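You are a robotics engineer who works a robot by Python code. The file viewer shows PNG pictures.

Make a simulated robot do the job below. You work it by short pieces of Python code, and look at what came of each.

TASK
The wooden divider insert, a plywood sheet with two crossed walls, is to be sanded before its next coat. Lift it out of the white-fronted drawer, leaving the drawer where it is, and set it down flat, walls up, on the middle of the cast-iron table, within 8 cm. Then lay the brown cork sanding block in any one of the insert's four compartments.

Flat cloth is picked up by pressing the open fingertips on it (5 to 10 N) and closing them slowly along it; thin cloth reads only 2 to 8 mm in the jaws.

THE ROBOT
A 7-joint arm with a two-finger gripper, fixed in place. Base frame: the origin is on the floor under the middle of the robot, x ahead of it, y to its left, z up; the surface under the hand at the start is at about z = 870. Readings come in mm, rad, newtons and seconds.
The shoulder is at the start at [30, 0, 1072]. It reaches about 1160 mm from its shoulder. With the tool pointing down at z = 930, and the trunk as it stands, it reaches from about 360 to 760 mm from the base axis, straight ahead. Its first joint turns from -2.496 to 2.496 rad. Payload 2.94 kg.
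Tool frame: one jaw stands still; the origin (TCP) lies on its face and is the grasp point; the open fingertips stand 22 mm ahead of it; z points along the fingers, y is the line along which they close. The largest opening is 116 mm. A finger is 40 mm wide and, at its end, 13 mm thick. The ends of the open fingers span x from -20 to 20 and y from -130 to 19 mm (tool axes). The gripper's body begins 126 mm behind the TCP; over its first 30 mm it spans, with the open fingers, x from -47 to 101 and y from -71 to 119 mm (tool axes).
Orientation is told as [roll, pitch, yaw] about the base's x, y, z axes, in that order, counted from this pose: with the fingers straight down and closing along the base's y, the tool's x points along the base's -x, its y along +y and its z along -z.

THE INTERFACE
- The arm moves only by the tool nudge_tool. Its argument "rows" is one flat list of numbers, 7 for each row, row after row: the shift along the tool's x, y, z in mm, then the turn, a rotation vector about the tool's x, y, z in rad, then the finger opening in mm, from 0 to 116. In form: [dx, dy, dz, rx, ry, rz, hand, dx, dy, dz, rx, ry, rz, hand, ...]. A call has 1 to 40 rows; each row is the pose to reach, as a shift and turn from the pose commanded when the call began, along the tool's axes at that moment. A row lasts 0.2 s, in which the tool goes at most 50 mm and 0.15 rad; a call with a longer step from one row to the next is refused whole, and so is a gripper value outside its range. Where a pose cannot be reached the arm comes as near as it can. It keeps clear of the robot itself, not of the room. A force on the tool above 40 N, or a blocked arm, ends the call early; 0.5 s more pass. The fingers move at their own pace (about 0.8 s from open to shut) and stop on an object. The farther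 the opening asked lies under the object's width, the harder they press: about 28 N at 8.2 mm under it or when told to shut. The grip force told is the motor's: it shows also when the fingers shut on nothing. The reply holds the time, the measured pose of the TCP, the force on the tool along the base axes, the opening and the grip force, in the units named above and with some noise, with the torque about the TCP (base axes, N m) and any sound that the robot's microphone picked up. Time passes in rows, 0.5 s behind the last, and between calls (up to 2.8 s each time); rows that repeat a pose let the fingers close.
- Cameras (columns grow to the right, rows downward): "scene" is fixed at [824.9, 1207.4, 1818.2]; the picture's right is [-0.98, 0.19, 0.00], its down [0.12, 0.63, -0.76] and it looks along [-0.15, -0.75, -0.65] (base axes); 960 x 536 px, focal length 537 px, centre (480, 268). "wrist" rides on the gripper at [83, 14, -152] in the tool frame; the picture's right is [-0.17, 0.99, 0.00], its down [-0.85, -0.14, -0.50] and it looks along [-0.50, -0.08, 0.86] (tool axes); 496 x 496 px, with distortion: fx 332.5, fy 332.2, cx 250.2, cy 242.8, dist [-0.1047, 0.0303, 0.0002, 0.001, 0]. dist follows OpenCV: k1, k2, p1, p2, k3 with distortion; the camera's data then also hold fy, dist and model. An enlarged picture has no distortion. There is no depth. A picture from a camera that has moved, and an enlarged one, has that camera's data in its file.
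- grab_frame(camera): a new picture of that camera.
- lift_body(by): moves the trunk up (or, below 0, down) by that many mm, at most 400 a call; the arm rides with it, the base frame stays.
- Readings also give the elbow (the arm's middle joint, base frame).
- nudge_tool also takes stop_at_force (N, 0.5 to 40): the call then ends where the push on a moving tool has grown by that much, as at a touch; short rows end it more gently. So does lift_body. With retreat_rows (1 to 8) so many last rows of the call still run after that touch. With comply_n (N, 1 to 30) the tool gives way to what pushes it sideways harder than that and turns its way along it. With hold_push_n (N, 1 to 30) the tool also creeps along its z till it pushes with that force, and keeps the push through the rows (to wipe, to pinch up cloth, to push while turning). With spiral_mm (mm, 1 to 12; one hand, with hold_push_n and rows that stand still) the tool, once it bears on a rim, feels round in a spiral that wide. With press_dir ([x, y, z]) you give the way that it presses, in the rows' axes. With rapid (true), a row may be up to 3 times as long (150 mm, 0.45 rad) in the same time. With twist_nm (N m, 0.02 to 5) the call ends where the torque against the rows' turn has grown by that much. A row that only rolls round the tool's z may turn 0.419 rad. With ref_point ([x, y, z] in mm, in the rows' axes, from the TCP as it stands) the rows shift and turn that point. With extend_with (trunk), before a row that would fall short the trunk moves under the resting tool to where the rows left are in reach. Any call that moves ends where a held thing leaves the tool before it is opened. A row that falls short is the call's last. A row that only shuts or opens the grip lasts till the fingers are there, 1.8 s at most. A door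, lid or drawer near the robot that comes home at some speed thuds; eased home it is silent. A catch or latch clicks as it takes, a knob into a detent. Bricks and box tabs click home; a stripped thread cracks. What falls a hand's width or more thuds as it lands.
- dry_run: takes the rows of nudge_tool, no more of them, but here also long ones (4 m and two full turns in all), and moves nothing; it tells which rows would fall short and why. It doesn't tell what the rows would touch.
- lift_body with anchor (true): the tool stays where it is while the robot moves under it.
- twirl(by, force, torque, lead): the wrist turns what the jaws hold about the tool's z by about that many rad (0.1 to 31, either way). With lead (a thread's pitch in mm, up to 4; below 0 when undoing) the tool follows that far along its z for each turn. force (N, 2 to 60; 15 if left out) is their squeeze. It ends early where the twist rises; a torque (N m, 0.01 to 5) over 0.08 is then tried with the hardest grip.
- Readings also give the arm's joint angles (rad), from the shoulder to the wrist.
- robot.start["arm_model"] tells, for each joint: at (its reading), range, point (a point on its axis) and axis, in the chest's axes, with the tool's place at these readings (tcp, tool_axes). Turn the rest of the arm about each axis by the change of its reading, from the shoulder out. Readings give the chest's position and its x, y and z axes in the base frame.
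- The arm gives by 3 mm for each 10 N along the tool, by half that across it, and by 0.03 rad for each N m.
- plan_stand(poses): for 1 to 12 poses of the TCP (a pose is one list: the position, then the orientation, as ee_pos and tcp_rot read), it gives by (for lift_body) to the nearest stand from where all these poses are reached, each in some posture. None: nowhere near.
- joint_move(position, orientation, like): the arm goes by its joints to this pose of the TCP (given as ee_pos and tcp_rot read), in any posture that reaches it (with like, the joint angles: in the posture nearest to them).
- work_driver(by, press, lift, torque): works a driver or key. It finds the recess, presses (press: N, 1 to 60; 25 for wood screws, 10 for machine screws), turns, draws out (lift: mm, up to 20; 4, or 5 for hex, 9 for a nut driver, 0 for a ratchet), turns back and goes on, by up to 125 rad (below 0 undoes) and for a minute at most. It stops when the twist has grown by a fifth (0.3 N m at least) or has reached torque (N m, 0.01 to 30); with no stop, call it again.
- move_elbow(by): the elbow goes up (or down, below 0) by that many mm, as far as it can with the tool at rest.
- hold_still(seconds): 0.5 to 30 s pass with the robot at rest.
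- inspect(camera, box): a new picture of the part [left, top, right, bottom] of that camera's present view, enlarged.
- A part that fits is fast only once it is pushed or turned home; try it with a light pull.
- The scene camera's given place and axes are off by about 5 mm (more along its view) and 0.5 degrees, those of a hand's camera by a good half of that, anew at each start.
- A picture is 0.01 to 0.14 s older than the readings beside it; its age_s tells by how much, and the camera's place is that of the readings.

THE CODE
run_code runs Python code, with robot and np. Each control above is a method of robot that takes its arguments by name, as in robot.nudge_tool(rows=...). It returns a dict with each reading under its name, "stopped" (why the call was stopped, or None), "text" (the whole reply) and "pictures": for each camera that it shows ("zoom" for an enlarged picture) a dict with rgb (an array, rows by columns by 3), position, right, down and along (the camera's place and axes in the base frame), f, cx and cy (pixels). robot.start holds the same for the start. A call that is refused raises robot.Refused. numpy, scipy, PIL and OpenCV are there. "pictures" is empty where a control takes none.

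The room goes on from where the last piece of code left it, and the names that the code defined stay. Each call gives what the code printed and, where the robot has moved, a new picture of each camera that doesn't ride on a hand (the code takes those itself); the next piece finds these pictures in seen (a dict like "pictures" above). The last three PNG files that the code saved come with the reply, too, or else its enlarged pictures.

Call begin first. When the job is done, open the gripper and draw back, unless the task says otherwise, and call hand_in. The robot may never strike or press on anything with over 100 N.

Request:
begin()

```text
The code runs in /workdir/runs/start0.
time: 0.0
ee_pos: [549.9, -225.3, 1232.2]
tcp_rot: [0.003, 0.003, -0.001]
contact_force: [0.4, -0.6, -0.5]
wrist_torque: [0.06, 0.0, 0.03]
finger_gap: 115.8
grip_force: 0.0
joint angles: [0.051, 0.209, 0.211, 0.164, -0.347, 0.6, -0.391]
elbow: [335.4, -135.7, 1550.2]
trunk travel left (down, up): [-250.0, 240.0]
chest position: [0.8, -0.6, 1155.4]
chest axes: [[1.0, 0.0, -0.0018], [0.0, 1.0, 0.0008], [0.0018, -0.0008, 1.0]]
at 0 s; pictures: scene
```

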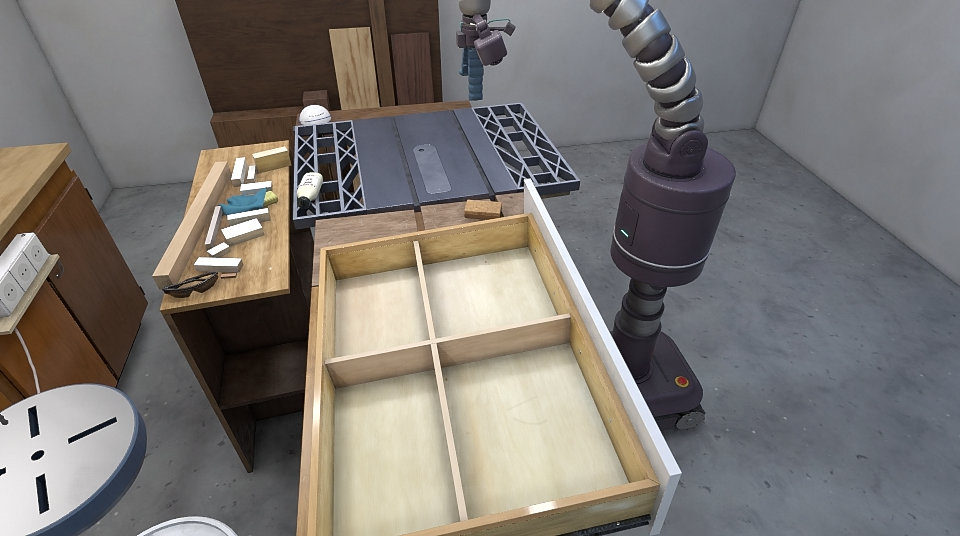

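```python
print({k:v for k,v in robot.start.items() if k not in ('pictures',)})
for k,v in robot.start['pictures'].items():
    print(k,{a:b for a,b in v.items() if a!='rgb'})
r=robot.grab_frame(camera='wrist')
print(r['text'])
print({a:b for a,b in r['pictures']['wrist'].items() if a!='rgb'})
from PIL import Image
Image.fromarray(r['pictures']['wrist']['rgb']).save('w.png')
Image.fromarray(robot.start['pictures']['scene']['rgb']).resize((1920,1072),Image.LANCZOS).save('s.png')
```

```text
{'stopped': None, 'text': 'time: 0.0\nee_pos: [549.9, -225.3, 1232.2]\ntcp_rot: [0.003, 0.003, -0.001]\ncontact_force: [0.4, -0.6, -0.5]\nwrist_torque: [0.06, 0.0, 0.03]\nfinger_gap: 115.8\ngrip_force: 0.0\njoint angles: [0.051, 0.209, 0.211, 0.164, -0.347, 0.6, -0.391]\nelbow: [335.4, -135.7, 1550.2]\ntrunk travel left (down, up): [-250.0, 240.0]\nchest position: [0.8, -0.6, 1155.4]\nchest axes: [[1.0, 0.0, -0.0018], [0.0, 1.0, 0.0008], [0.0018, -0.0008, 1.0]]', 'time': 0.0, 'ee_pos': [549.9, -225.3, 1232.2], 'tcp_rot': [0.003, 0.003, -0.001], 'contact_force': [0.4, -0.6, -0.5], 'wrist_torque': [0.06, 0.0, 0.03], 'finger_gap': 115.8, 'grip_force': 0.0, 'joint angles': [0.051, 0.209, 0.211, 0.164, -0.347, 0.6, -0.391], 'elbow': [335.4, -135.7, 1550.2], 'trunk travel left (down, up)': [-250.0, 240.0], 'chest position': [0.8, -0.6, 1155.4], 'chest axes': [[1.0, 0.0, -0.0018], [0.0, 1.0, 0.0008], [0.0018, -0.0008, 1.0]], 'arm_model': {'at': [0.05131, 0.20944, 0.21049, 0.16354, -0.34645, 0.60039, -0.39078], 'range': [[-2.46091, 2.46091], [-0.41888, 0.64577], [-0.62832, 0.62832], [-0.29671, 0.64577], [-2.86234, 2.86234], [-0.68068, 0.68068], [-3.00197, 3.00197]], 'point': [[28.1, 0.9, -84.0], [69.6, -1.1, 130.1], [147.8, -19.3, 239.4], [334.0, -135.3, 393.6], [395.4, -160.5, 409.3], [544.7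, -222.1, 342.7], [544.8, -222.2, 282.7]], 'axis': [[0.0018, -0.0008, -1.0], [0.1539, 2.9961, -0.0021], [1.6181, -0.0839, -1.1724], [1.1446, 3.5975, 1.3221], [0.8996, -0.3709, 0.2304], [1.1434, 2.7736, 0.0002], [0.002, -0.0007, -1.0]], 'slides': [False, False, False, False, False, False, False], 'tcp': [545.2, -222.3, 79.7], 'tool_axes': [[-1.0, 0.0003, -0.002], [0.0003, 1.0, -0.0007], [0.002, -0.0007, -1.0]]}}
scene {'position': array([ 824.9, 1207.4, 1818.2]), 'right': array([-0.9814,  0.1919,  0.    ]), 'down': array([ 0.124 ,  0.634 , -0.7633]), 'along': array([-0.1465, -0.7491, -0.646 ]), 'f': 537.2, 'cx': 480.0, 'cy': 268.0, 'age_s': 0.09}
wrist {'position': array([ 465.1, -209.6, 1385.6]), 'right': array([ 1.652e-01,  9.862e-01, -3.000e-04]), 'down': array([ 0.8532, -0.1428,  0.5016]), 'along': array([ 0.4947, -0.0831, -0.865 ]), 'f': 332.5, 'cx': 250.2, 'cy': 242.8, 'fy': 332.2, 'dist': array([-0.1047,  0.0303,  0.0002,  0.001 ,  0.    ]), 'model': 'radial', 'age_s': 0.037}
taken
{'position': array([ 465.1, -209.6, 1385.6]), 'right': array([ 1.652e-01,  9.862e-01, -3.000e-04]), 'down': array([ 0.8532, -0.1428,  0.5016]), 'along': array([ 0.4947, -0.0831, -0.865 ]), 'f': 332.5, 'cx': 250.2, 'cy': 242.8, 'fy': 332.2, 'dist': array([-0.1047,  0.0303,  0.0002,  0.001 ,  0.    ]), 'model': 'radial', 'age_s': 0.037}
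at 0 s; pictures: w.png, s.png
```

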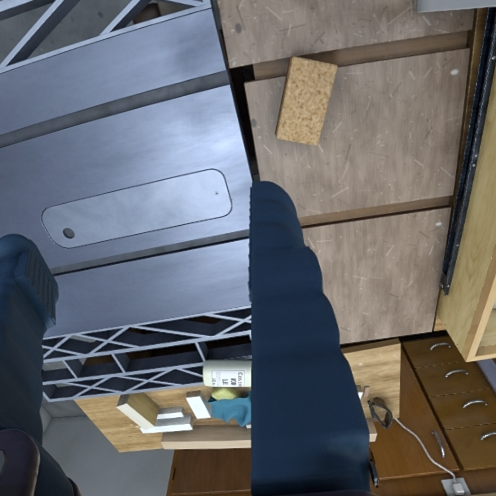

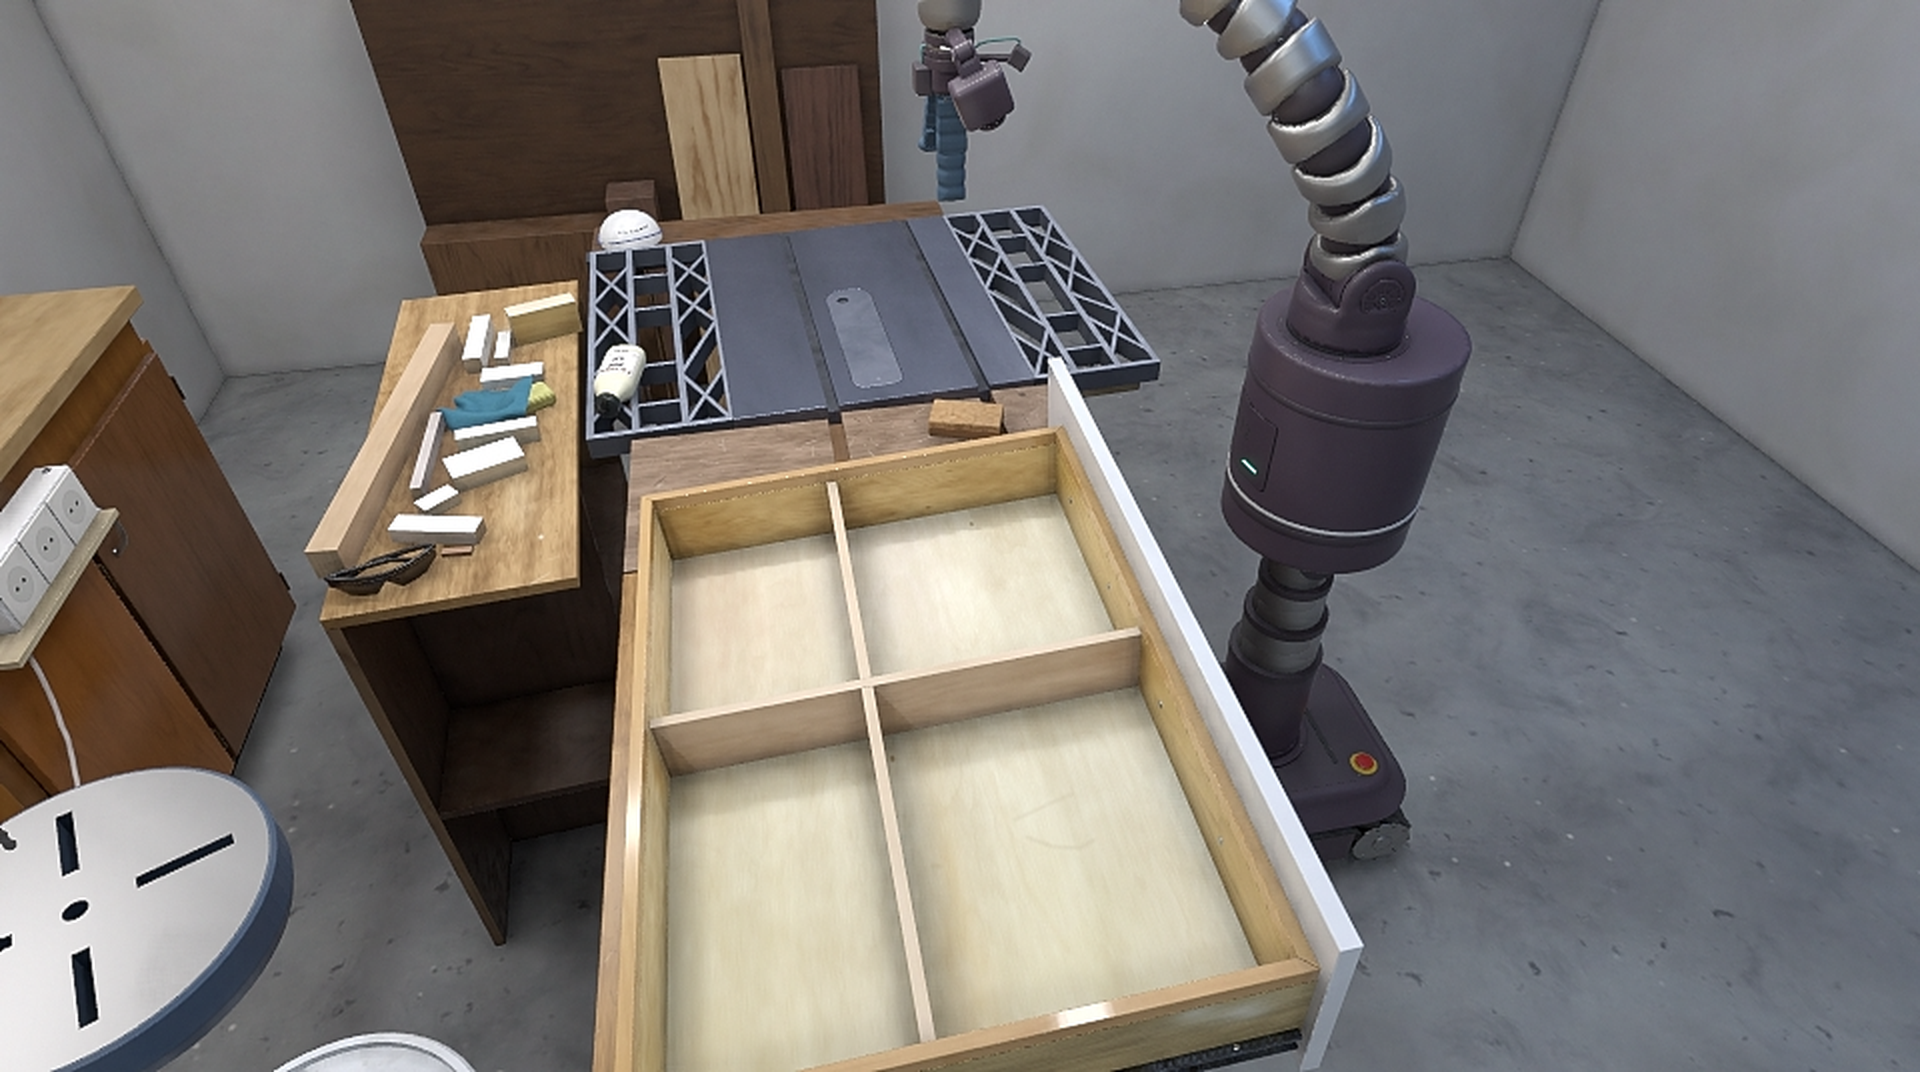

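```python
import cv2
from scipy.spatial.transform import Rotation as Rot
np.set_printoptions(precision=1,suppress=True)
def ray(p,u,v):
    if 'dist' in p and p['dist'] is not None and np.any(p['dist']):
        K=np.array([[p['f'],0,p['cx']],[0,p.get('fy',p['f']),p['cy']],[0,0,1]])
        x,y=cv2.undistortPointsIter(np.array([[[u,v]]],float),K,np.array(p['dist'],float),None,None,(3,100,1e-9))[0,0]
    else:
        x=(u-p['cx'])/p['f']; y=(v-p['cy'])/p.get('fy',p['f'])
    d=np.array(p['right'])*x+np.array(p['down'])*y+np.array(p['along'])
    return np.array(p['position'],float),d/np.linalg.norm(d)
def onz(p,u,v,z):
    o,d=ray(p,u,v); return o+d*(z-o[2])/d[2]
def proj(p,P):
    q=np.array(P,float)-p['position']
    x=q@p['right']/(q@p['along']); y=q@p['down']/(q@p['along'])
    if 'dist' in p and p['dist'] is not None:
        k1,k2,p1,p2,k3=p['dist']; r2=x*x+y*y; s=1+k1*r2+k2*r2*r2+k3*r2**3
        x,y=x*s+2*p1*x*y+p2*(r2+2*x*x), y*s+p1*(r2+2*y*y)+2*p2*x*y
    return np.array([p['cx']+p['f']*x,p['cy']+p.get('fy',p['f'])*y])
def tri(obs):
    A=np.zeros((3,3));b=np.zeros(3);rs=[]
    for p,u,v in obs:
        o,d=ray(p,u,v);M=np.eye(3)-np.outer(d,d);A+=M;b+=M@o;rs.append((o,M))
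    X=np.linalg.solve(A,b)
    return X,[round(float(np.linalg.norm(M@(X-o))),1) for o,M in rs]
S0=robot.start['pictures']['scene']; W0=r['pictures']['wrist']
for n,(u,v) in dict(t1=(588,255),t2=(1045,207),t3=(1159,362),t4=(587,440),s1=(706,241),s2=(946,215),s3=(1032,378),s4=(733,417),blk=(967,412)).items():
    print(n,onz(S0,u/2,v/2,870))
for z in (950,970,990):
  print(z)
  for n,(u,v) in dict(c=(866,683),e1=(831,484),e2=(1139,630),e3=(650,722),e4=(925,1035),d1=(652,499),d2=(1058,431),d3=(1305,960)).items():
    print(n,onz(S0,u/2,v/2,z))
print(tri([(S0,842/2,299/2),(W0,68,233)]))
for uv in [(292,57),(337,66),(318,145),(276,137)]: print(onz(W0,*uv,895))
```

```text
t1 [1166.6 -877.3  870. ]
t2 [ 222.  -927.1  870. ]
t3 [ 192.6 -274.2  870. ]
t4 [1125.4 -224.2  870. ]
s1 [ 936.7 -896.9  870. ]
s2 [ 437.5 -927.5  870. ]
s3 [ 415.4 -266.2  870. ]
s4 [ 904.5 -244.8  870. ]
blk [ 540.7 -188.   870. ]
950
c [774.4 421.7 950. ]
e1 [775.5  63.  950. ]
e2 [460.5 401.5 950. ]
e3 [1001.3  432.3  950. ]
e4 [775.5 807.5 950. ]
d1 [1007.8   50.3  950. ]
d2 [447.9   1.7 950. ]
d3 [446.6 806.6 950. ]
970
c [775.5 439.8 970. ]
e1 [776.6  89.3 970. ]
e2 [468.9 420.  970. ]
e3 [997.3 450.1 970. ]
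e4 [776.6 816.7 970. ]
d1 [1003.6   76.9  970. ]
d2 [456.6  29.4 970. ]
d3 [455.3 815.8 970. ]
990
c [776.7 457.9 990. ]
e1 [777.8 115.7 990. ]
e2 [477.3 438.6 990. ]
e3 [993.2 468.  990. ]
e4 [777.8 825.9 990. ]
d1 [999.4 103.6 990. ]
d2 [465.2  57.2 990. ]
d3 [464.1 825.1 990. ]
(array([ 690. , -586. ,  872.3]), [6.2, 6.2])
[ 474.7 -155.5  895. ]
[494.7 -97.  895. ]
[ 597.7 -130.7  895. ]
[ 576.4 -190.4  895. ]
at 0 s; pictures: none, as the robot has not moved
```

```python
R0=np.diag([-1.,1,-1])
def Rof(rpy): return Rot.from_euler('xyz',rpy).as_matrix()@R0
def rpyof(R): return Rot.from_matrix(R@R0.T).as_euler('xyz')
for poses in ([[740,440,930,0,0,0]],[[740,440,930,0,0,0],[740,440,1100,0,0,0]],[[680,-575,920,0,0,0],[680,-575,1100,0,0,0]],
  [[740,440,930,0,0,0],[740,440,1100,0,0,0],[680,-575,920,0,0,0],[680,-575,1100,0,0,0],[700,0,1100,0,0,0]],[[540,-145,885,0,0,0]]):
    try:
        print(poses,robot.plan_stand(poses=poses)['text'])
    except Exception as e: print('E',e)
print(robot.dry_run(rows=[-(740-550),440+225,1232-1200,0,0,0,116, -(740-550),440+225,1232-1100,0,0,0,116,-(740-550),440+225,1232-930,0,0,0,116])['text'])
```

```text
[[740, 440, 930, 0, 0, 0]] by: None
[[740, 440, 930, 0, 0, 0], [740, 440, 1100, 0, 0, 0]] by: None
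[[680, -575, 920, 0, 0, 0], [680, -575, 1100, 0, 0, 0]] by: None
[[740, 440, 930, 0, 0, 0], [740, 440, 1100, 0, 0, 0], [680, -575, 920, 0, 0, 0], [680, -575, 1100, 0, 0, 0], [700, 0, 1100, 0, 0, 0]] by: None
[[540, -145, 885, 0, 0, 0]] by: 0.0
would fall short: row 1, 2, 3 (row 1: joint 6 at its end (1 is at the shoulder); short by 307.0 mm and 0.0 rad; no clear posture reaches the last pose from here; it does with the tool turned by [0.367, -0.367, 0.0] rad about the base axes; with extend_with the robot looks for a place from which the rows are in reach)
at 0 s; pictures: scene
```

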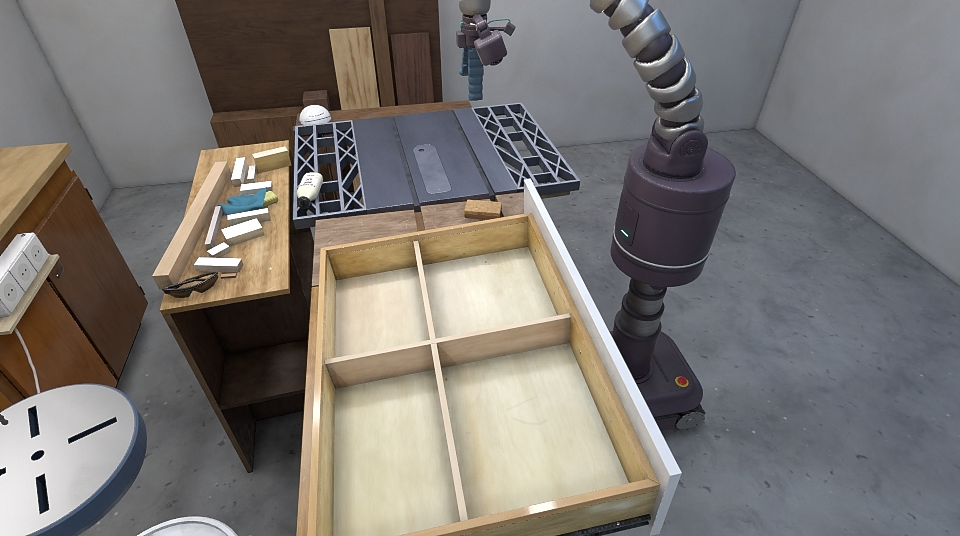

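```python
AM=robot.start['arm_model']
q0=np.array(AM['at']); QR=np.array(AM['range']); PT=np.array(AM['point']); AX=np.array(AM['axis'])
def fk(q,chest=np.array([0.8,-0.6,1155.4]),pts=False):
    R=np.eye(3);t=np.zeros(3);ps=[]
    for i in range(7):
        ps.append(R@PT[i]+t+chest)
        Ri=Rot.from_rotvec(AX[i]*(q[i]-q0[i])).as_matrix()
        ti=PT[i]-Ri@PT[i]
        t=R@ti+t;R=R@Ri
    P=R@np.array(AM['tcp'])+t+chest; RR=R@np.array(AM['tool_axes']).T
    return (P,RR,np.array(ps)) if pts else (P,RR)
print(fk(q0))
import itertools
for name,P in (('pick',[735,440]),('place',[675,-575])):
  for pitch in (-0.3,-0.45,-0.6,-0.8,-1.0):
    out=[]
    for yaw in ((0,) if name=='pick' else (0,-0.5,-1.0,-1.57)):
        for zs in ((930,),(1100,),(930,1100)):
            out.append(robot.plan_stand(poses=[[*P,z,0,pitch,yaw] for z in zs]).get('by'))
    print(name,pitch,out)
```

```text
(array([ 546. , -222.9, 1235.1]), array([[-1.,  0.,  0.],
       [ 0.,  1., -0.],
       [-0., -0., -1.]]))
pick -0.3 [None, None, None]
pick -0.45 [0.0, 200.0, 100.0]
pick -0.6 [0.0, 200.0, 100.0]
pick -0.8 [0.0, 0.0, 0.0]
pick -1.0 [0.0, 0.0, 0.0]
place -0.3 [None, None, None, None, None, None, None, None, None, None, None, None]
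place -0.45 [None, None, None, None, None, None, None, None, None, None, None, None]
place -0.6 [None, None, None, 0.0, 200.0, 100.0, 0.0, 200.0, 100.0, None, None, None]
place -0.8 [0.0, 200.0, 0.0, 0.0, 0.0, 0.0, 0.0, 0.0, 0.0, None, None, None]
place -1.0 [0.0, 100.0, 0.0, 0.0, 0.0, 0.0, 0.0, 0.0, 0.0, 0.0, 100.0, 0.0]
at 0 s; pictures: scene
```

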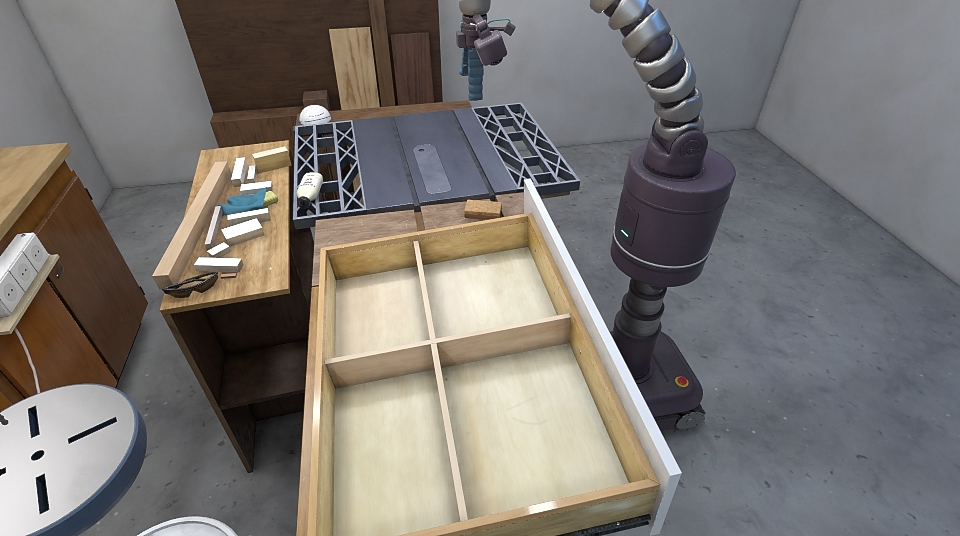

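```python
def save(p,name,scale=1):
    im=Image.fromarray(p['rgb'])
    if scale!=1: im=im.resize((int(im.width*scale),int(im.height*scale)),Image.LANCZOS)
    im.save(name)
def zoom(cam,box,name=None):
    p=robot.inspect(camera=cam,box=box)['pictures']['zoom']
    if name: save(p,name)
    return p
Z1=zoom('scene',[420,0,560,120],'z1.png')
Z2=zoom('scene',[270,70,600,250],'z2.png')
Z3=zoom('scene',[300,170,700,536],'z3.png')
print(Z1['rgb'].shape,Z2['rgb'].shape,Z3['rgb'].shape,{a:b for a,b in Z2.items() if a!='rgb'})
```

```text
(536, 960, 3) (536, 960, 3) (536, 960, 3) {'position': array([ 824.9, 1207.4, 1818.2]), 'right': array([-1. ,  0.2,  0. ]), 'down': array([ 0.1,  0.6, -0.8]), 'along': array([-0.1, -0.7, -0.6]), 'f': 1562.6, 'cx': 610.9, 'cy': 582.2, 'age_s': 0.09}
at 0 s; pictures: z1.png, z2.png, z3.png
```

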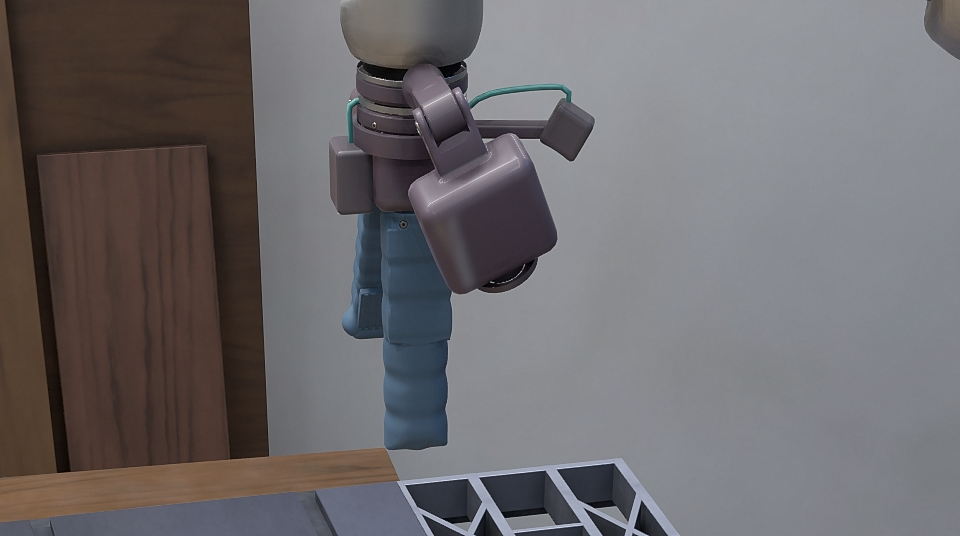

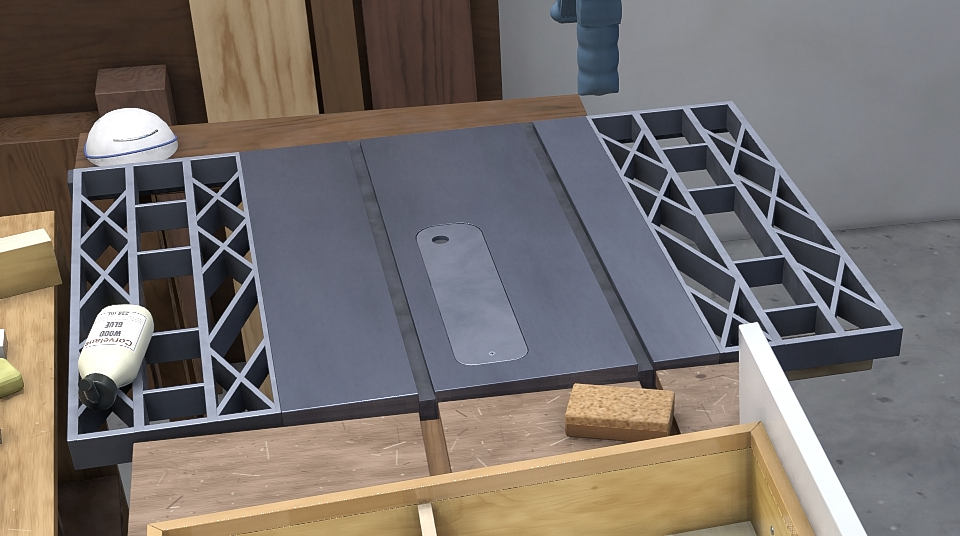

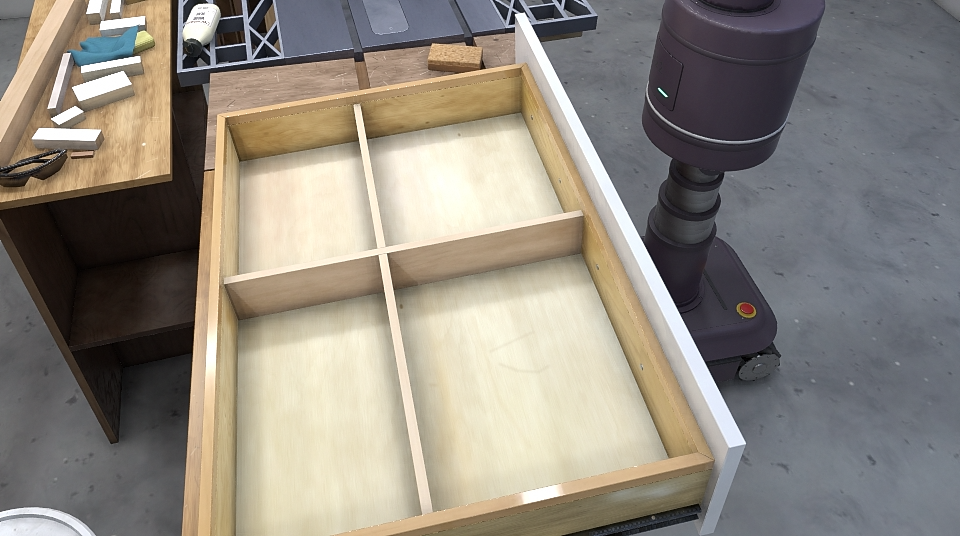

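```python
ST={'r':robot.start,'grip':116}
def upd(r):
    if 'ee_pos' in r: ST['r']=r
    return r
def pose():
    r=ST['r']; return np.array(r['ee_pos'],float),Rof(r['tcp_rot'])
def show(r):
    print('t',r.get('time'),'stop:',r.get('stopped'),'pos',r['ee_pos'],'rot',r['tcp_rot'],'F',r['contact_force'],'T',r['wrist_torque'],'gap',r['finger_gap'],'gf',r['grip_force'])
    print('   q',r['joint angles'],'elbow',r['elbow'],'trunk',r['trunk travel left (down, up)'])
    ex=[l for l in r['text'].split('\n') if not l.startswith(('time','ee_pos','tcp_rot','contact_force','wrist_torque','finger_gap','grip_force','joint angles','elbow','trunk travel','chest'))]
    if ex: print('   ',ex)
def mkrows(way,grip=None,step=30,astep=0.08,ease=True,start=None):
    # way: list of (P,R) in base frame
    P0,Rc=start if start is not None else pose()
    g=ST['grip'] if grip is None else grip
    rows=[];Pa,Ra=P0,Rc
    for Pb,Rb in way:
        Pb=np.array(Pb,float); Rb=Ra if Rb is None else Rb
        rv=Rot.from_matrix(Rb@Ra.T).as_rotvec()
        n=max(np.linalg.norm(Pb-Pa)/step,np.linalg.norm(rv)/astep)
        n=max(1,int(np.ceil(n*(1.5 if ease else 1))))
        for i in range(1,n+1):
            s=i/n
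            if ease: s=3*s*s-2*s**3
            P=Pa+(Pb-Pa)*s; R=Rot.from_rotvec(rv*s).as_matrix()@Ra
            rows.append([*(Rc.T@(P-P0)),*Rot.from_matrix(Rc.T@R).as_rotvec(),g])
        Pa,Ra=Pb,Rb
    return rows
def flat(rows): return [float(x) for r_ in rows for x in r_]
def dry(way):
    rows=mkrows(way,step=1e9,astep=1e9,ease=False)
    t=robot.dry_run(rows=flat(rows))['text']; print(t); return t
def go(P,R=None,grip=None,step=40,astep=0.12,ease=True,quiet=False,**kw):
    if grip is not None: ST['grip']=grip
    rows=mkrows([(P,R)],step=step,astep=astep,ease=ease)
    assert len(rows)<=40,len(rows)
    r=upd(robot.nudge_tool(rows=flat(rows),**kw))
    if not quiet: show(r)
    return r
def wpic(name=None,scale=2):
    p=robot.grab_frame(camera='wrist')['pictures']['wrist']
    if name: save(p,name,scale)
    return p
dry([([550,100,1232],Rof([0,0,0])),([480,380,1232],Rof([0,0,0.3]))])
print(robot.plan_stand(poses=[[480,380,1350,0,0,0.3],[450,-400,1350,0,0,-0.6]]))
```

```text
every row is in reach
{'stopped': None, 'text': 'by: 200.0', 'by': 200.0, 'pictures': {}}
at 0 s; pictures: scene
```

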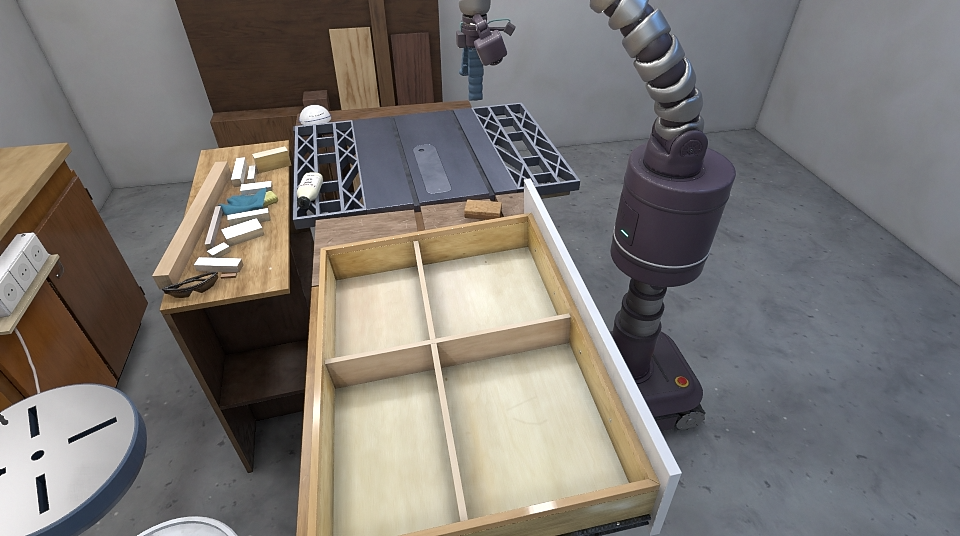

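```python
show(upd(robot.lift_body(by=200)))
Wa=wpic('a.png')
dry([([420,-430,1420],Rof([0,0,-0.3]))])
go([420,-430,1420],Rof([0,0,-0.3]))
Wb=wpic('b.png')
```

```text
t 3.0 stop: None pos [548.9, -224.4, 1432.8] rot [0.003, 0.003, -0.001] F [0.5, 0.6, -0.4] T [-0.03, 0.02, 0.02] gap 115.8 gf 0.2
   q [0.037, 0.209, 0.22, 0.161, -0.36, 0.602, -0.391] elbow [335.9, -136.3, 1747.8] trunk [-450.0, 40.0]
every row is in reach
t 6.1 stop: None pos [420.0, -428.7, 1420.3] rot [-0.002, -0.003, -0.297] F [0.4, 0.9, 0.8] T [0.02, 0.0, -0.01] gap 115.8 gf 0.0
   q [0.279, 0.223, 0.314, 0.117, -0.501, 0.618, -0.562] elbow [267.6, -251.0, 1727.7] trunk [-450.0, 40.0]
    ["joints allow a turn about the tool's z of: [3.665, -2.443]"]
at 6 s; pictures: scene, a.png, b.png
```

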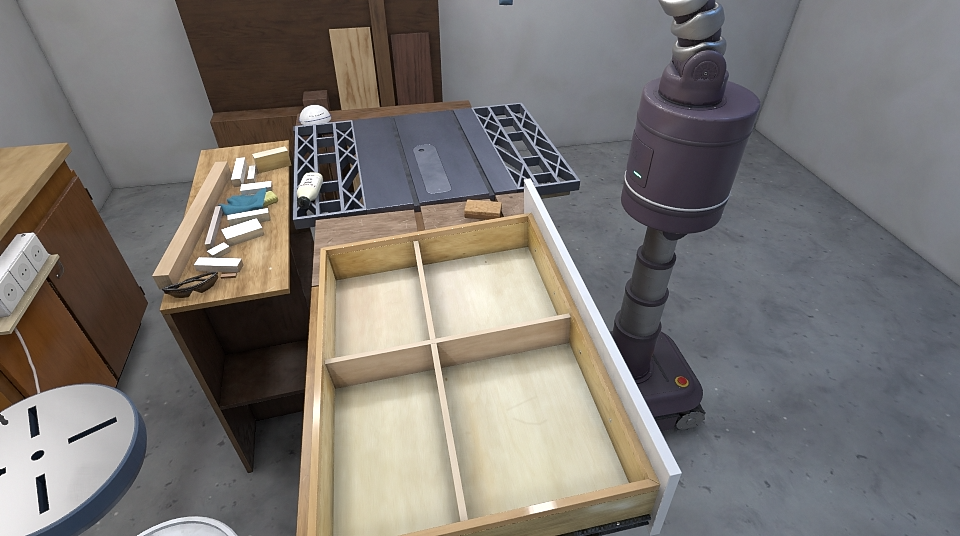

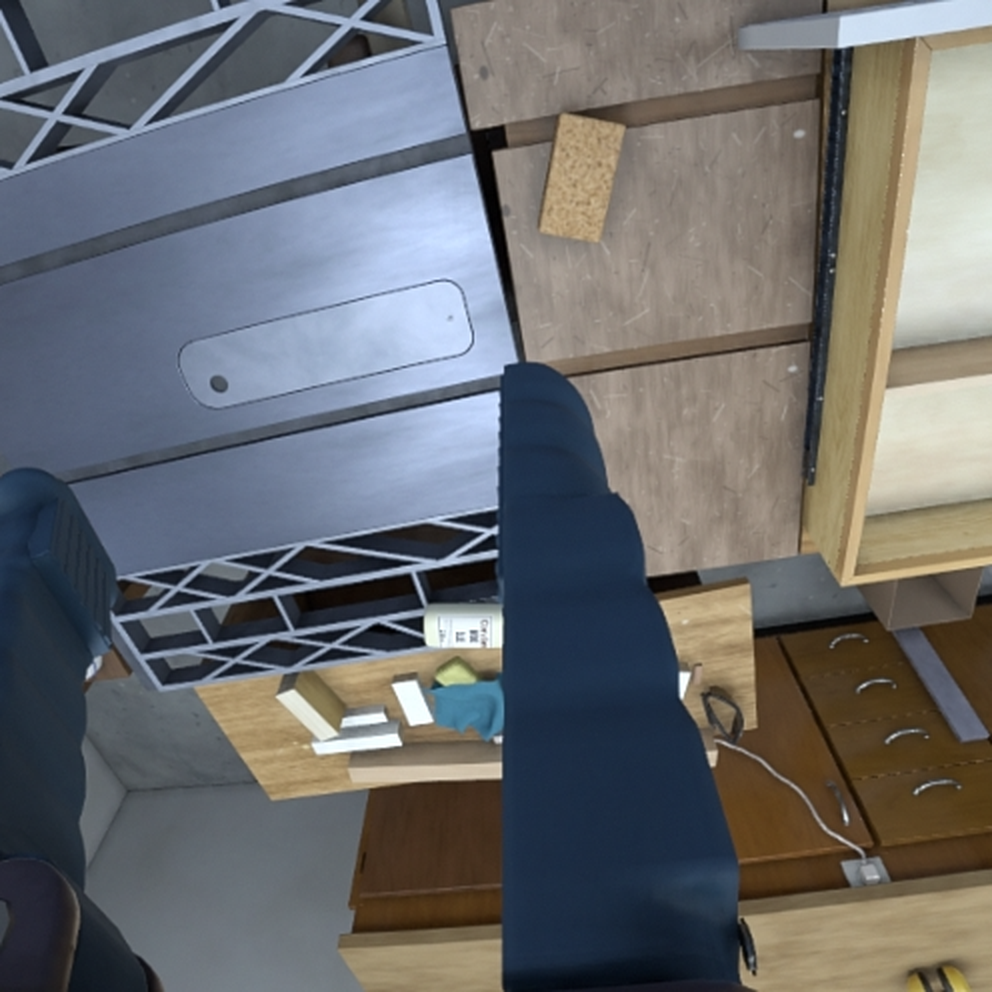

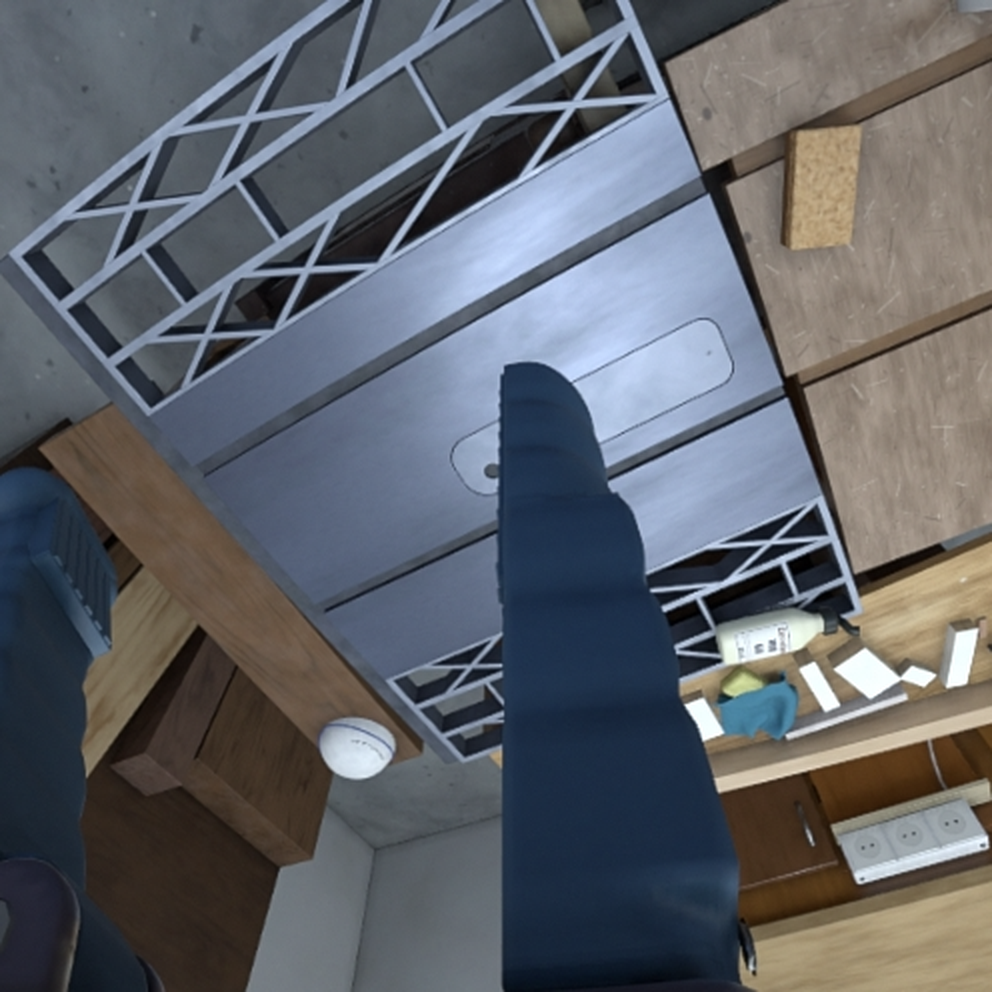

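```python
go([540,0,1420],Rof([0,0,0.0]),quiet=True)
go([480,250,1400],Rof([0,0,0.17]))
Wc=wpic('c.png')
dry([([450,520,1330],Rof([0,0,0.17]))])
```

```text
t 13.6 stop: None pos [479.2, 249.5, 1399.0] rot [-0.006, -0.001, 0.17] F [0.1, 0.0, 0.9] T [0.02, -0.04, -0.01] gap 115.8 gf 0.0
   q [-0.468, 0.152, -0.033, 0.298, 0.052, 0.497, 0.321] elbow [282.2, 146.3, 1768.5] trunk [-450.0, 40.0]
    ["joints allow a turn about the tool's z of: [2.793, -3.491]"]
every row is in reach
at 14 s; pictures: scene, c.png
```

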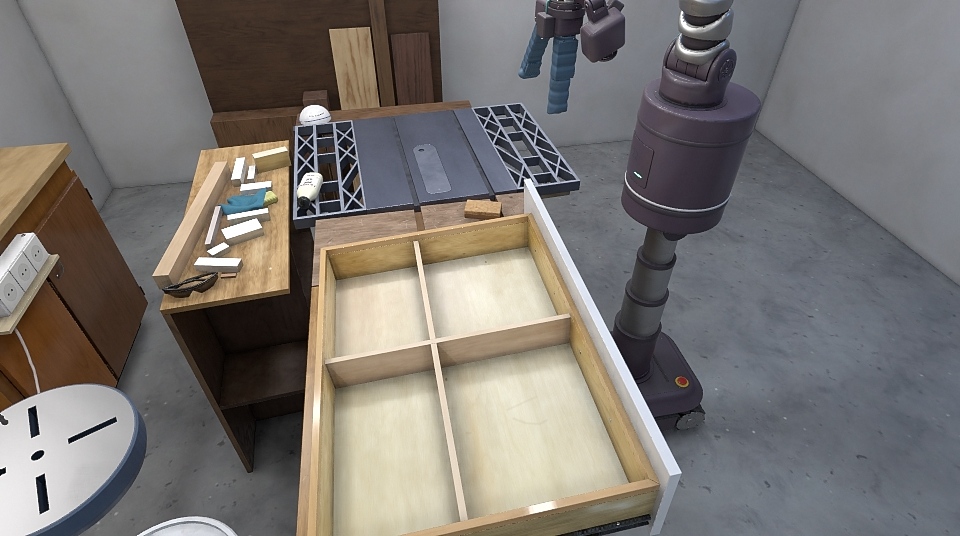

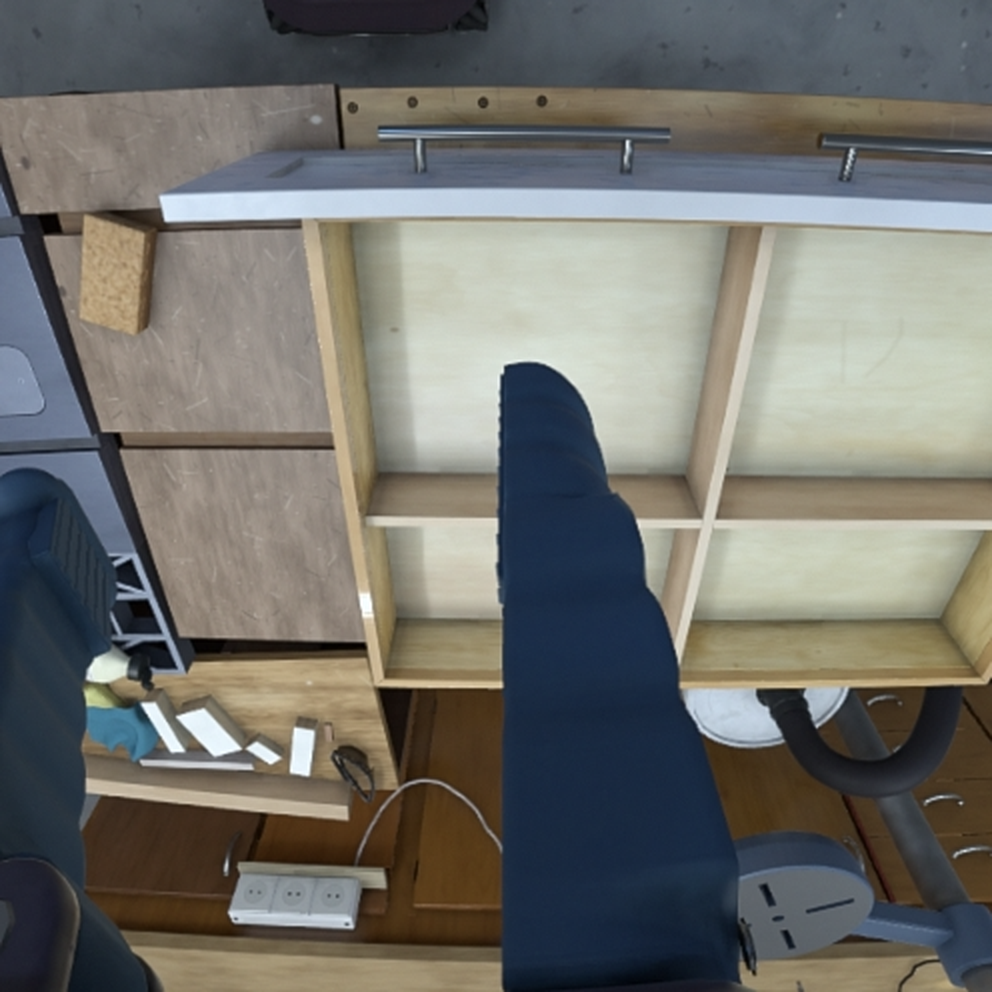

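```python
go([450,520,1330],Rof([0,0,0.17]))
Wd=wpic('d.png')
```

```text
t 16.3 stop: None pos [449.5, 520.6, 1328.0] rot [-0.001, -0.001, 0.172] F [-0.1, 0.5, 0.7] T [0.0, -0.01, -0.03] gap 115.8 gf 0.1
   q [-0.646, 0.361, -0.154, 0.049, 0.147, 0.613, 0.787] elbow [315.2, 332.8, 1636.1] trunk [-450.0, 40.0]
    ["joints allow a turn about the tool's z of: [2.443, -3.84]"]
at 16 s; pictures: scene, d.png
```

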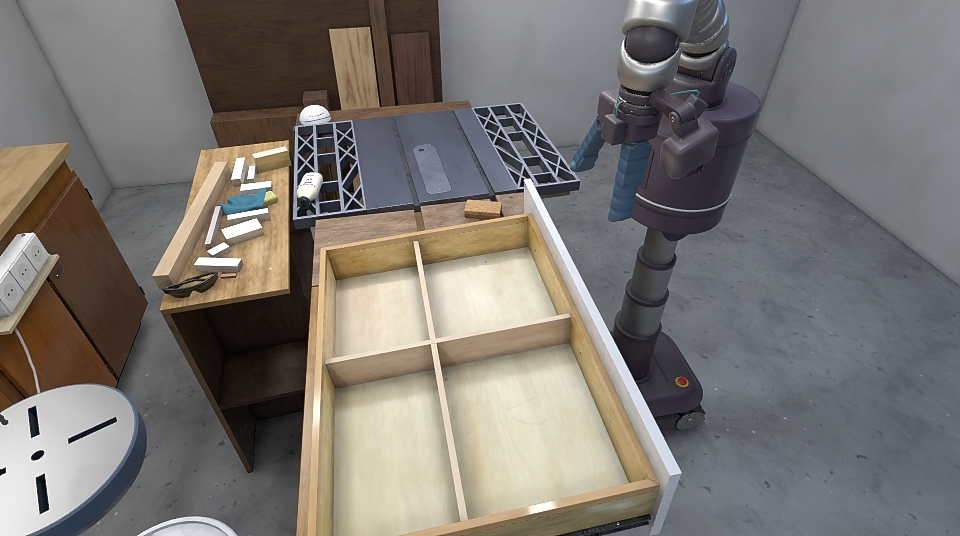

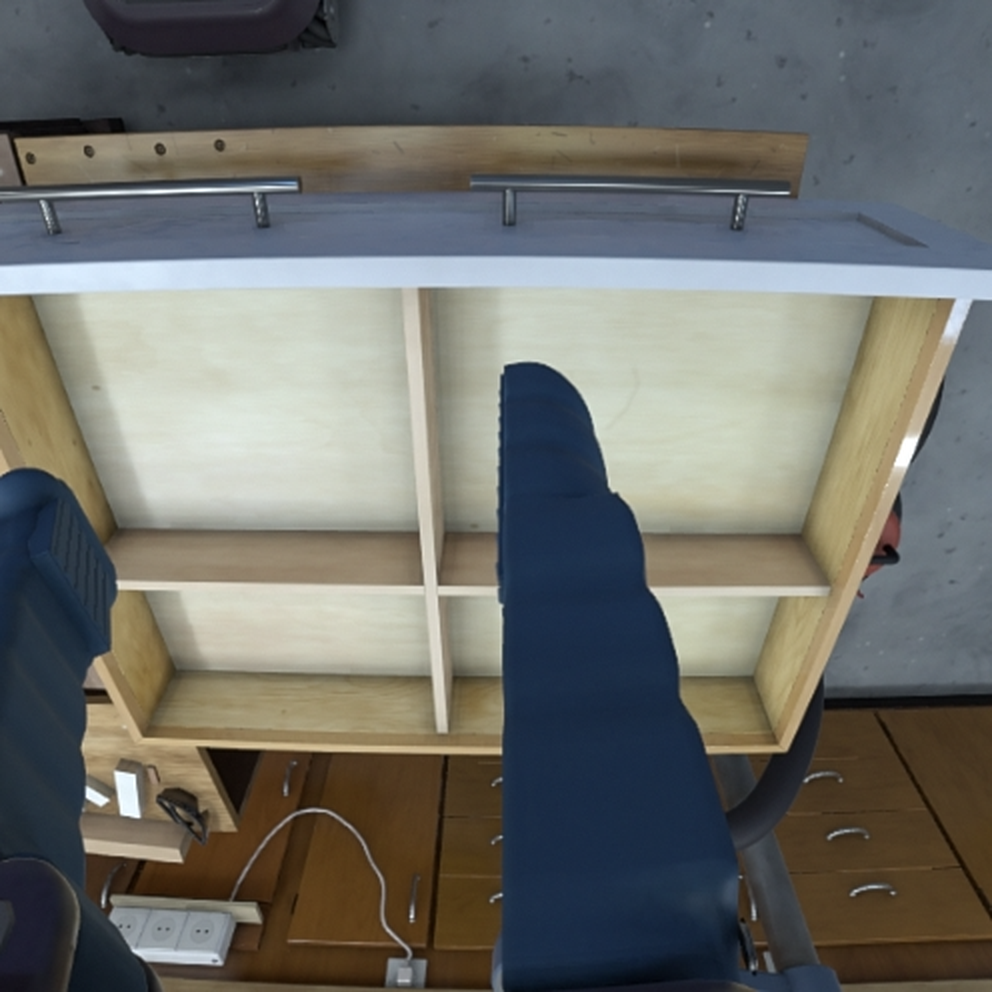

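```python
def T(name,*obs):
    X,e=tri([(p,u/2,v/2) for p,u,v in obs]); print(name,X,e); return X
T('cross top',(Wc,708,523),(Wd,431,590)); T('cross top+S',(Wc,708,523),(Wd,431,590),(S0,866,683))
T('xwall far end',(Wd,442,732),(S0,650,722))
T('ywall -y end',(Wc,367,520),(S0,831,484))
T('ywall +y end',(Wd,829,591),(S0,926,1037))
T('cross bottom (-x,-y)',(Wc,686,476),(Wd,419,532))
T('cross bottom (-x,+y)',(Wd,444,533),(S0,884,735))
T('floor spot',(Wc,394,329),(Wd,96,387),(S0,971,523))
T('drawer far -y top outer',(Wc,374,686),(Wd,137,744),(S0,641,495))
T('drawer far +y top outer',(Wc,989,684),(Wd,786,752))
T('floor far -y',(Wc,396,620),(Wd,177,671),(S0,673,559))
T('floor far +y',(Wc,940,619),(Wd,753,677))
T('front top -y corner',(Wc,163,222),(Wa,741,50),(S0,1049,360))
T('hole',(Wa,219,383),(Wb,491,470),(W0,136,466))
T('screw',(Wa,450,317),(Wb,709,352),(W0,434,385))
T('blk1',(Wa,562,112),(Wb,792,129),(Wc,84,213),(W0,584,113))
T('blk2',(Wa,627,125),(Wb,862,125),(Wc,145,228),(W0,675,131))
T('blk3',(Wa,599,241),(Wb,851,244),(Wc,136,334),(W0,636,290))
T('blk4',(Wa,540,233),(Wb,789,249),(Wc,79,319),(W0,553,274))
for n,uv in dict(s3=(668,98),s2=(149,414),s1=(386,683),s4=(822,495),t2=(9,255),t1=(462,762),t4=(861,611)).items(): print(n,onz(Wb,uv[0]/2,uv[1]/2,870))
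T('bottle base',(Wb,720,645),(Wa,425,626),(S0,626,350))
T('bottle cap',(Wb,835,620),(Wc,140,668),(S0,607,403))
T('mask',(Wb,357,747),(S0,630,232))
T('rail corner',(Wb,111,404),(S0,947,217))
T('rail corner2',(Wb,40,447),(S0,941,202))
```

```text
cross top [760.6 457.6 996.3] [1.1, 1.1]
cross top+S [771.6 457.8 985.6] [5.0, 3.5, 5.7]
xwall far end [995.4 453.9 970. ] [3.1, 3.1]
ywall -y end [774.8 108.4 981. ] [3.7, 3.7]
ywall +y end [771.1 834.9 993. ] [8.5, 8.5]
cross bottom (-x,-y) [733.  442.8 944.4] [3.3, 3.3]
cross bottom (-x,+y) [760.4 460.9 903.7] [2.8, 2.8]
floor spot [593.8 137.  910.5] [5.5, 4.0, 7.4]
drawer far -y top outer [1011.4   92.9  986.6] [2.5, 1.9, 3.4]
drawer far +y top outer [ 989.4  847.5 1005.4] [2.2, 2.2]
floor far -y [988.5 108.9 890.2] [1.9, 2.5, 3.0]
floor far +y [977.8 839.5 899.9] [1.5, 1.5]
front top -y corner [ 459.2  -22.9 1040.8] [16.7, 11.4, 9.9]
hole [ 678.3 -569.6  887.2] [1.3, 0.2, 1.1]
screw [ 649.6 -293.6  892.1] [1.2, 0.6, 1.7]
blk1 [ 474.2 -154.4  900.1] [2.2, 1.2, 0.4, 1.6]
blk2 [493.9 -95.6 902.8] [2.0, 2.8, 4.0, 2.4]
blk3 [ 596.4 -131.   903.8] [0.7, 2.7, 1.7, 1.5]
blk4 [ 577.4 -188.8  903.1] [2.4, 0.7, 0.3, 3.0]
s3 [ 402.5 -244.3  870. ]
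s2 [ 437.1 -904.5  870. ]
s1 [ 942.5 -881.4  870. ]
s4 [ 903.1 -216.5  870. ]
t2 [ 217.4 -920.9  870. ]
t1 [1157.3 -867.2  870. ]
t4 [1123.5 -206.2  870. ]
bottle base [1060.4 -411.   905.7] [6.1, 4.4, 9.0]
bottle cap [1081.9 -256.8  907.9] [5.0, 8.0, 7.8]
mask [ 1095.  -1042.8   832.8] [5.9, 5.9]
rail corner [ 417.9 -964.9  843.7] [11.2, 11.2]
rail corner2 [  412.6 -1116.    817.1] [2.2, 2.2]
at 16 s; pictures: none, as the robot has not moved
```

```python
from scipy.optimize import least_squares
OBS={
'cross':[(Wc,708,523),(Wd,431,590),(S0,866,683)],
'xfar':[(Wd,442,732),(S0,650,722)],
'y-':[(Wc,367,520),(S0,831,484)],
'spot':[(Wc,394,329),(Wd,96,387),(S0,971,523)],
'dfar-':[(Wc,374,686),(Wd,137,744),(S0,641,495)],
'dfar+':[(Wc,989,684),(Wd,786,752)],
'ffar-':[(Wc,396,620),(Wd,177,671),(S0,673,559)],
'ffar+':[(Wc,940,619),(Wd,753,677)],
'cb+':[(Wd,444,533),(S0,884,735)],
'hole':[(Wa,219,383),(Wb,491,470),(W0,136,466),(S0,842,299)],
'screw':[(Wa,450,317),(Wb,709,352),(W0,434,385)],
'blk1':[(Wa,562,112),(Wb,792,129),(Wc,84,213),(W0,584,113),(S0,1003,405)],
'blk3':[(Wa,599,241),(Wb,851,244),(Wc,136,334),(W0,636,290),(S0,930,419)],
'blk4':[(Wa,540,233),(Wb,789,249),(Wc,79,319),(W0,553,274),(S0,933,401)],
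'blk2':[(Wa,627,125),(Wb,862,125),(W0,675,131)],
't2':[(Wb,9,255),(S0,1045,207)],
't4':[(Wb,861,611),(S0,587,440),(Wc,184,672)],
's3':[(Wb,668,98),(Wa,447,45),(S0,1032,378)],
's2':[(Wb,149,414),(S0,946,215)],
's1':[(Wb,386,683),(S0,706,241)],
's4':[(Wb,822,495),(S0,733,417),(Wc,135,552)],
't1':[(Wb,462,762),(S0,588,255),(Wa,160,690)],
'sc1':[(Wc,352,107),(Wd,30,158)],'sc2':[(Wc,412,102),(Wd,89,151)],'sc3':[(Wc,483,102),(Wd,160,149)],'sc4':[(Wc,542,101),(Wd,220,145)],
'wspot':[(Wa,799,133),(Wc,0,0)][:1]+[(W0,908,144)],
}
def corr(p,x):
    q=dict(p); M=np.array([p['right'],p['down'],p['along']]).T
    U,_,Vt=np.linalg.svd(M); M=U@Vt
    M2=M@Rot.from_rotvec(x[3:6]).as_matrix()
    q['position']=p['position']+M@x[:3]; q['right'],q['down'],q['along']=M2.T
    return q
def isS(p): return np.linalg.norm(p['position']-S0['position'])<1
def ba(OBS):
    names=list(OBS)
    X0=np.array([tri([(p,u/2,v/2) for p,u,v in OBS[n]])[0] for n in names])
    def res(x):
        out=[x[0:3]/3,x[3:6]/0.005,x[6:9]/6,x[9:12]/0.009]
        X=x[12:].reshape(-1,3);cache={}
        for i,n in enumerate(names):
            for p,u,v in OBS[n]:
                if id(p) not in cache: cache[id(p)]=corr(p,x[6:12] if isS(p) else x[:6])
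                out.append((proj(cache[id(p)],X[i])-np.array([u,v])/2)/0.8)
        return np.concatenate(out)
    s=least_squares(res,np.r_[np.zeros(12),X0.ravel()],loss='soft_l1',x_scale='jac')
    X=s.x[12:].reshape(-1,3)
    print('wrist',s.x[:3],np.degrees(s.x[3:6]),'scene',s.x[6:9],np.degrees(s.x[9:12]))
    f=s.fun[12:].reshape(-1,2)*0.8;k=0
    for i,n in enumerate(names):
        m=len(OBS[n]);print(n,X[i],np.linalg.norm(f[k:k+m],axis=1));k+=m
    return s.x[:6],s.x[6:12],dict(zip(names,X))
cw,cs,PTS=ba(OBS)
```

```text
wrist [3.7 3.7 1.3] [ 0.3 -0.3 -0.2] scene [ 5.9  0.4 -0.2] [ 0.2  0.3 -0.3]
cross [763.8 458.4 992.5] [0.3 0.4 0.1]
xfar [982.4 457.4 977.6] [0.3 0.3]
y- [764.9 113.7 991.3] [0.2 0.2]
spot [587.5 143.5 923.5] [0.2 0.3 0.4]
dfar- [999.2  99.6 995.4] [0.5 0.7 0.3]
dfar+ [ 990.2  847.7 1001. ] [0.7 0.7]
ffar- [976.3 114.9 900.2] [1.  0.5 0.5]
ffar+ [979.4 839.9 894.5] [0.3 0.3]
cb+ [749.8 464.9 915.2] [0.4 0.4]
hole [ 679.3 -570.1  888. ] [0.3 0.7 0.1 0.7]
screw [ 651.2 -294.   888.8] [0.6 0.2 0.3]
blk1 [ 475.3 -155.4  901.8] [1.3 1.3 0.1 0.3 0.4]
blk3 [ 596.6 -131.8  905.8] [0.3 0.7 0.8 0.2 0.6]
blk4 [ 578.4 -189.3  902.5] [1.1 0.4 0.8 1.3 0.8]
blk2 [495.5 -97.7 908. ] [1.  0.2 0.9]
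t2 [ 219.5 -911.   886.5] [0.4 1.8]
t4 [1107.5 -211.8  880.2] [0.4 0.4 0.8]
s3 [ 402.6 -248.   886.2] [0.6 0.3 1. ]
s2 [ 433.5 -886.5  896.3] [0.4 0.9]
s1 [ 922.  -865.3  890.2] [0.7 0.8]
s4 [ 888.2 -222.1  886.3] [0.1 0.3 0.2]
t1 [1148.1 -864.   876.7] [0.8 0.4 0.6]
sc1 [391.3 110.7 878.3] [0.2 0.2]
sc2 [387.8 165.7 877.2] [0.3 0.3]
sc3 [388.3 230.1 878. ] [0.2 0.2]
sc4 [387.1 283.3 877.9] [0.3 0.3]
wspot [528.5  79.3 867.9] [0.2 0.2]
at 16 s; pictures: none, as the robot has not moved
```

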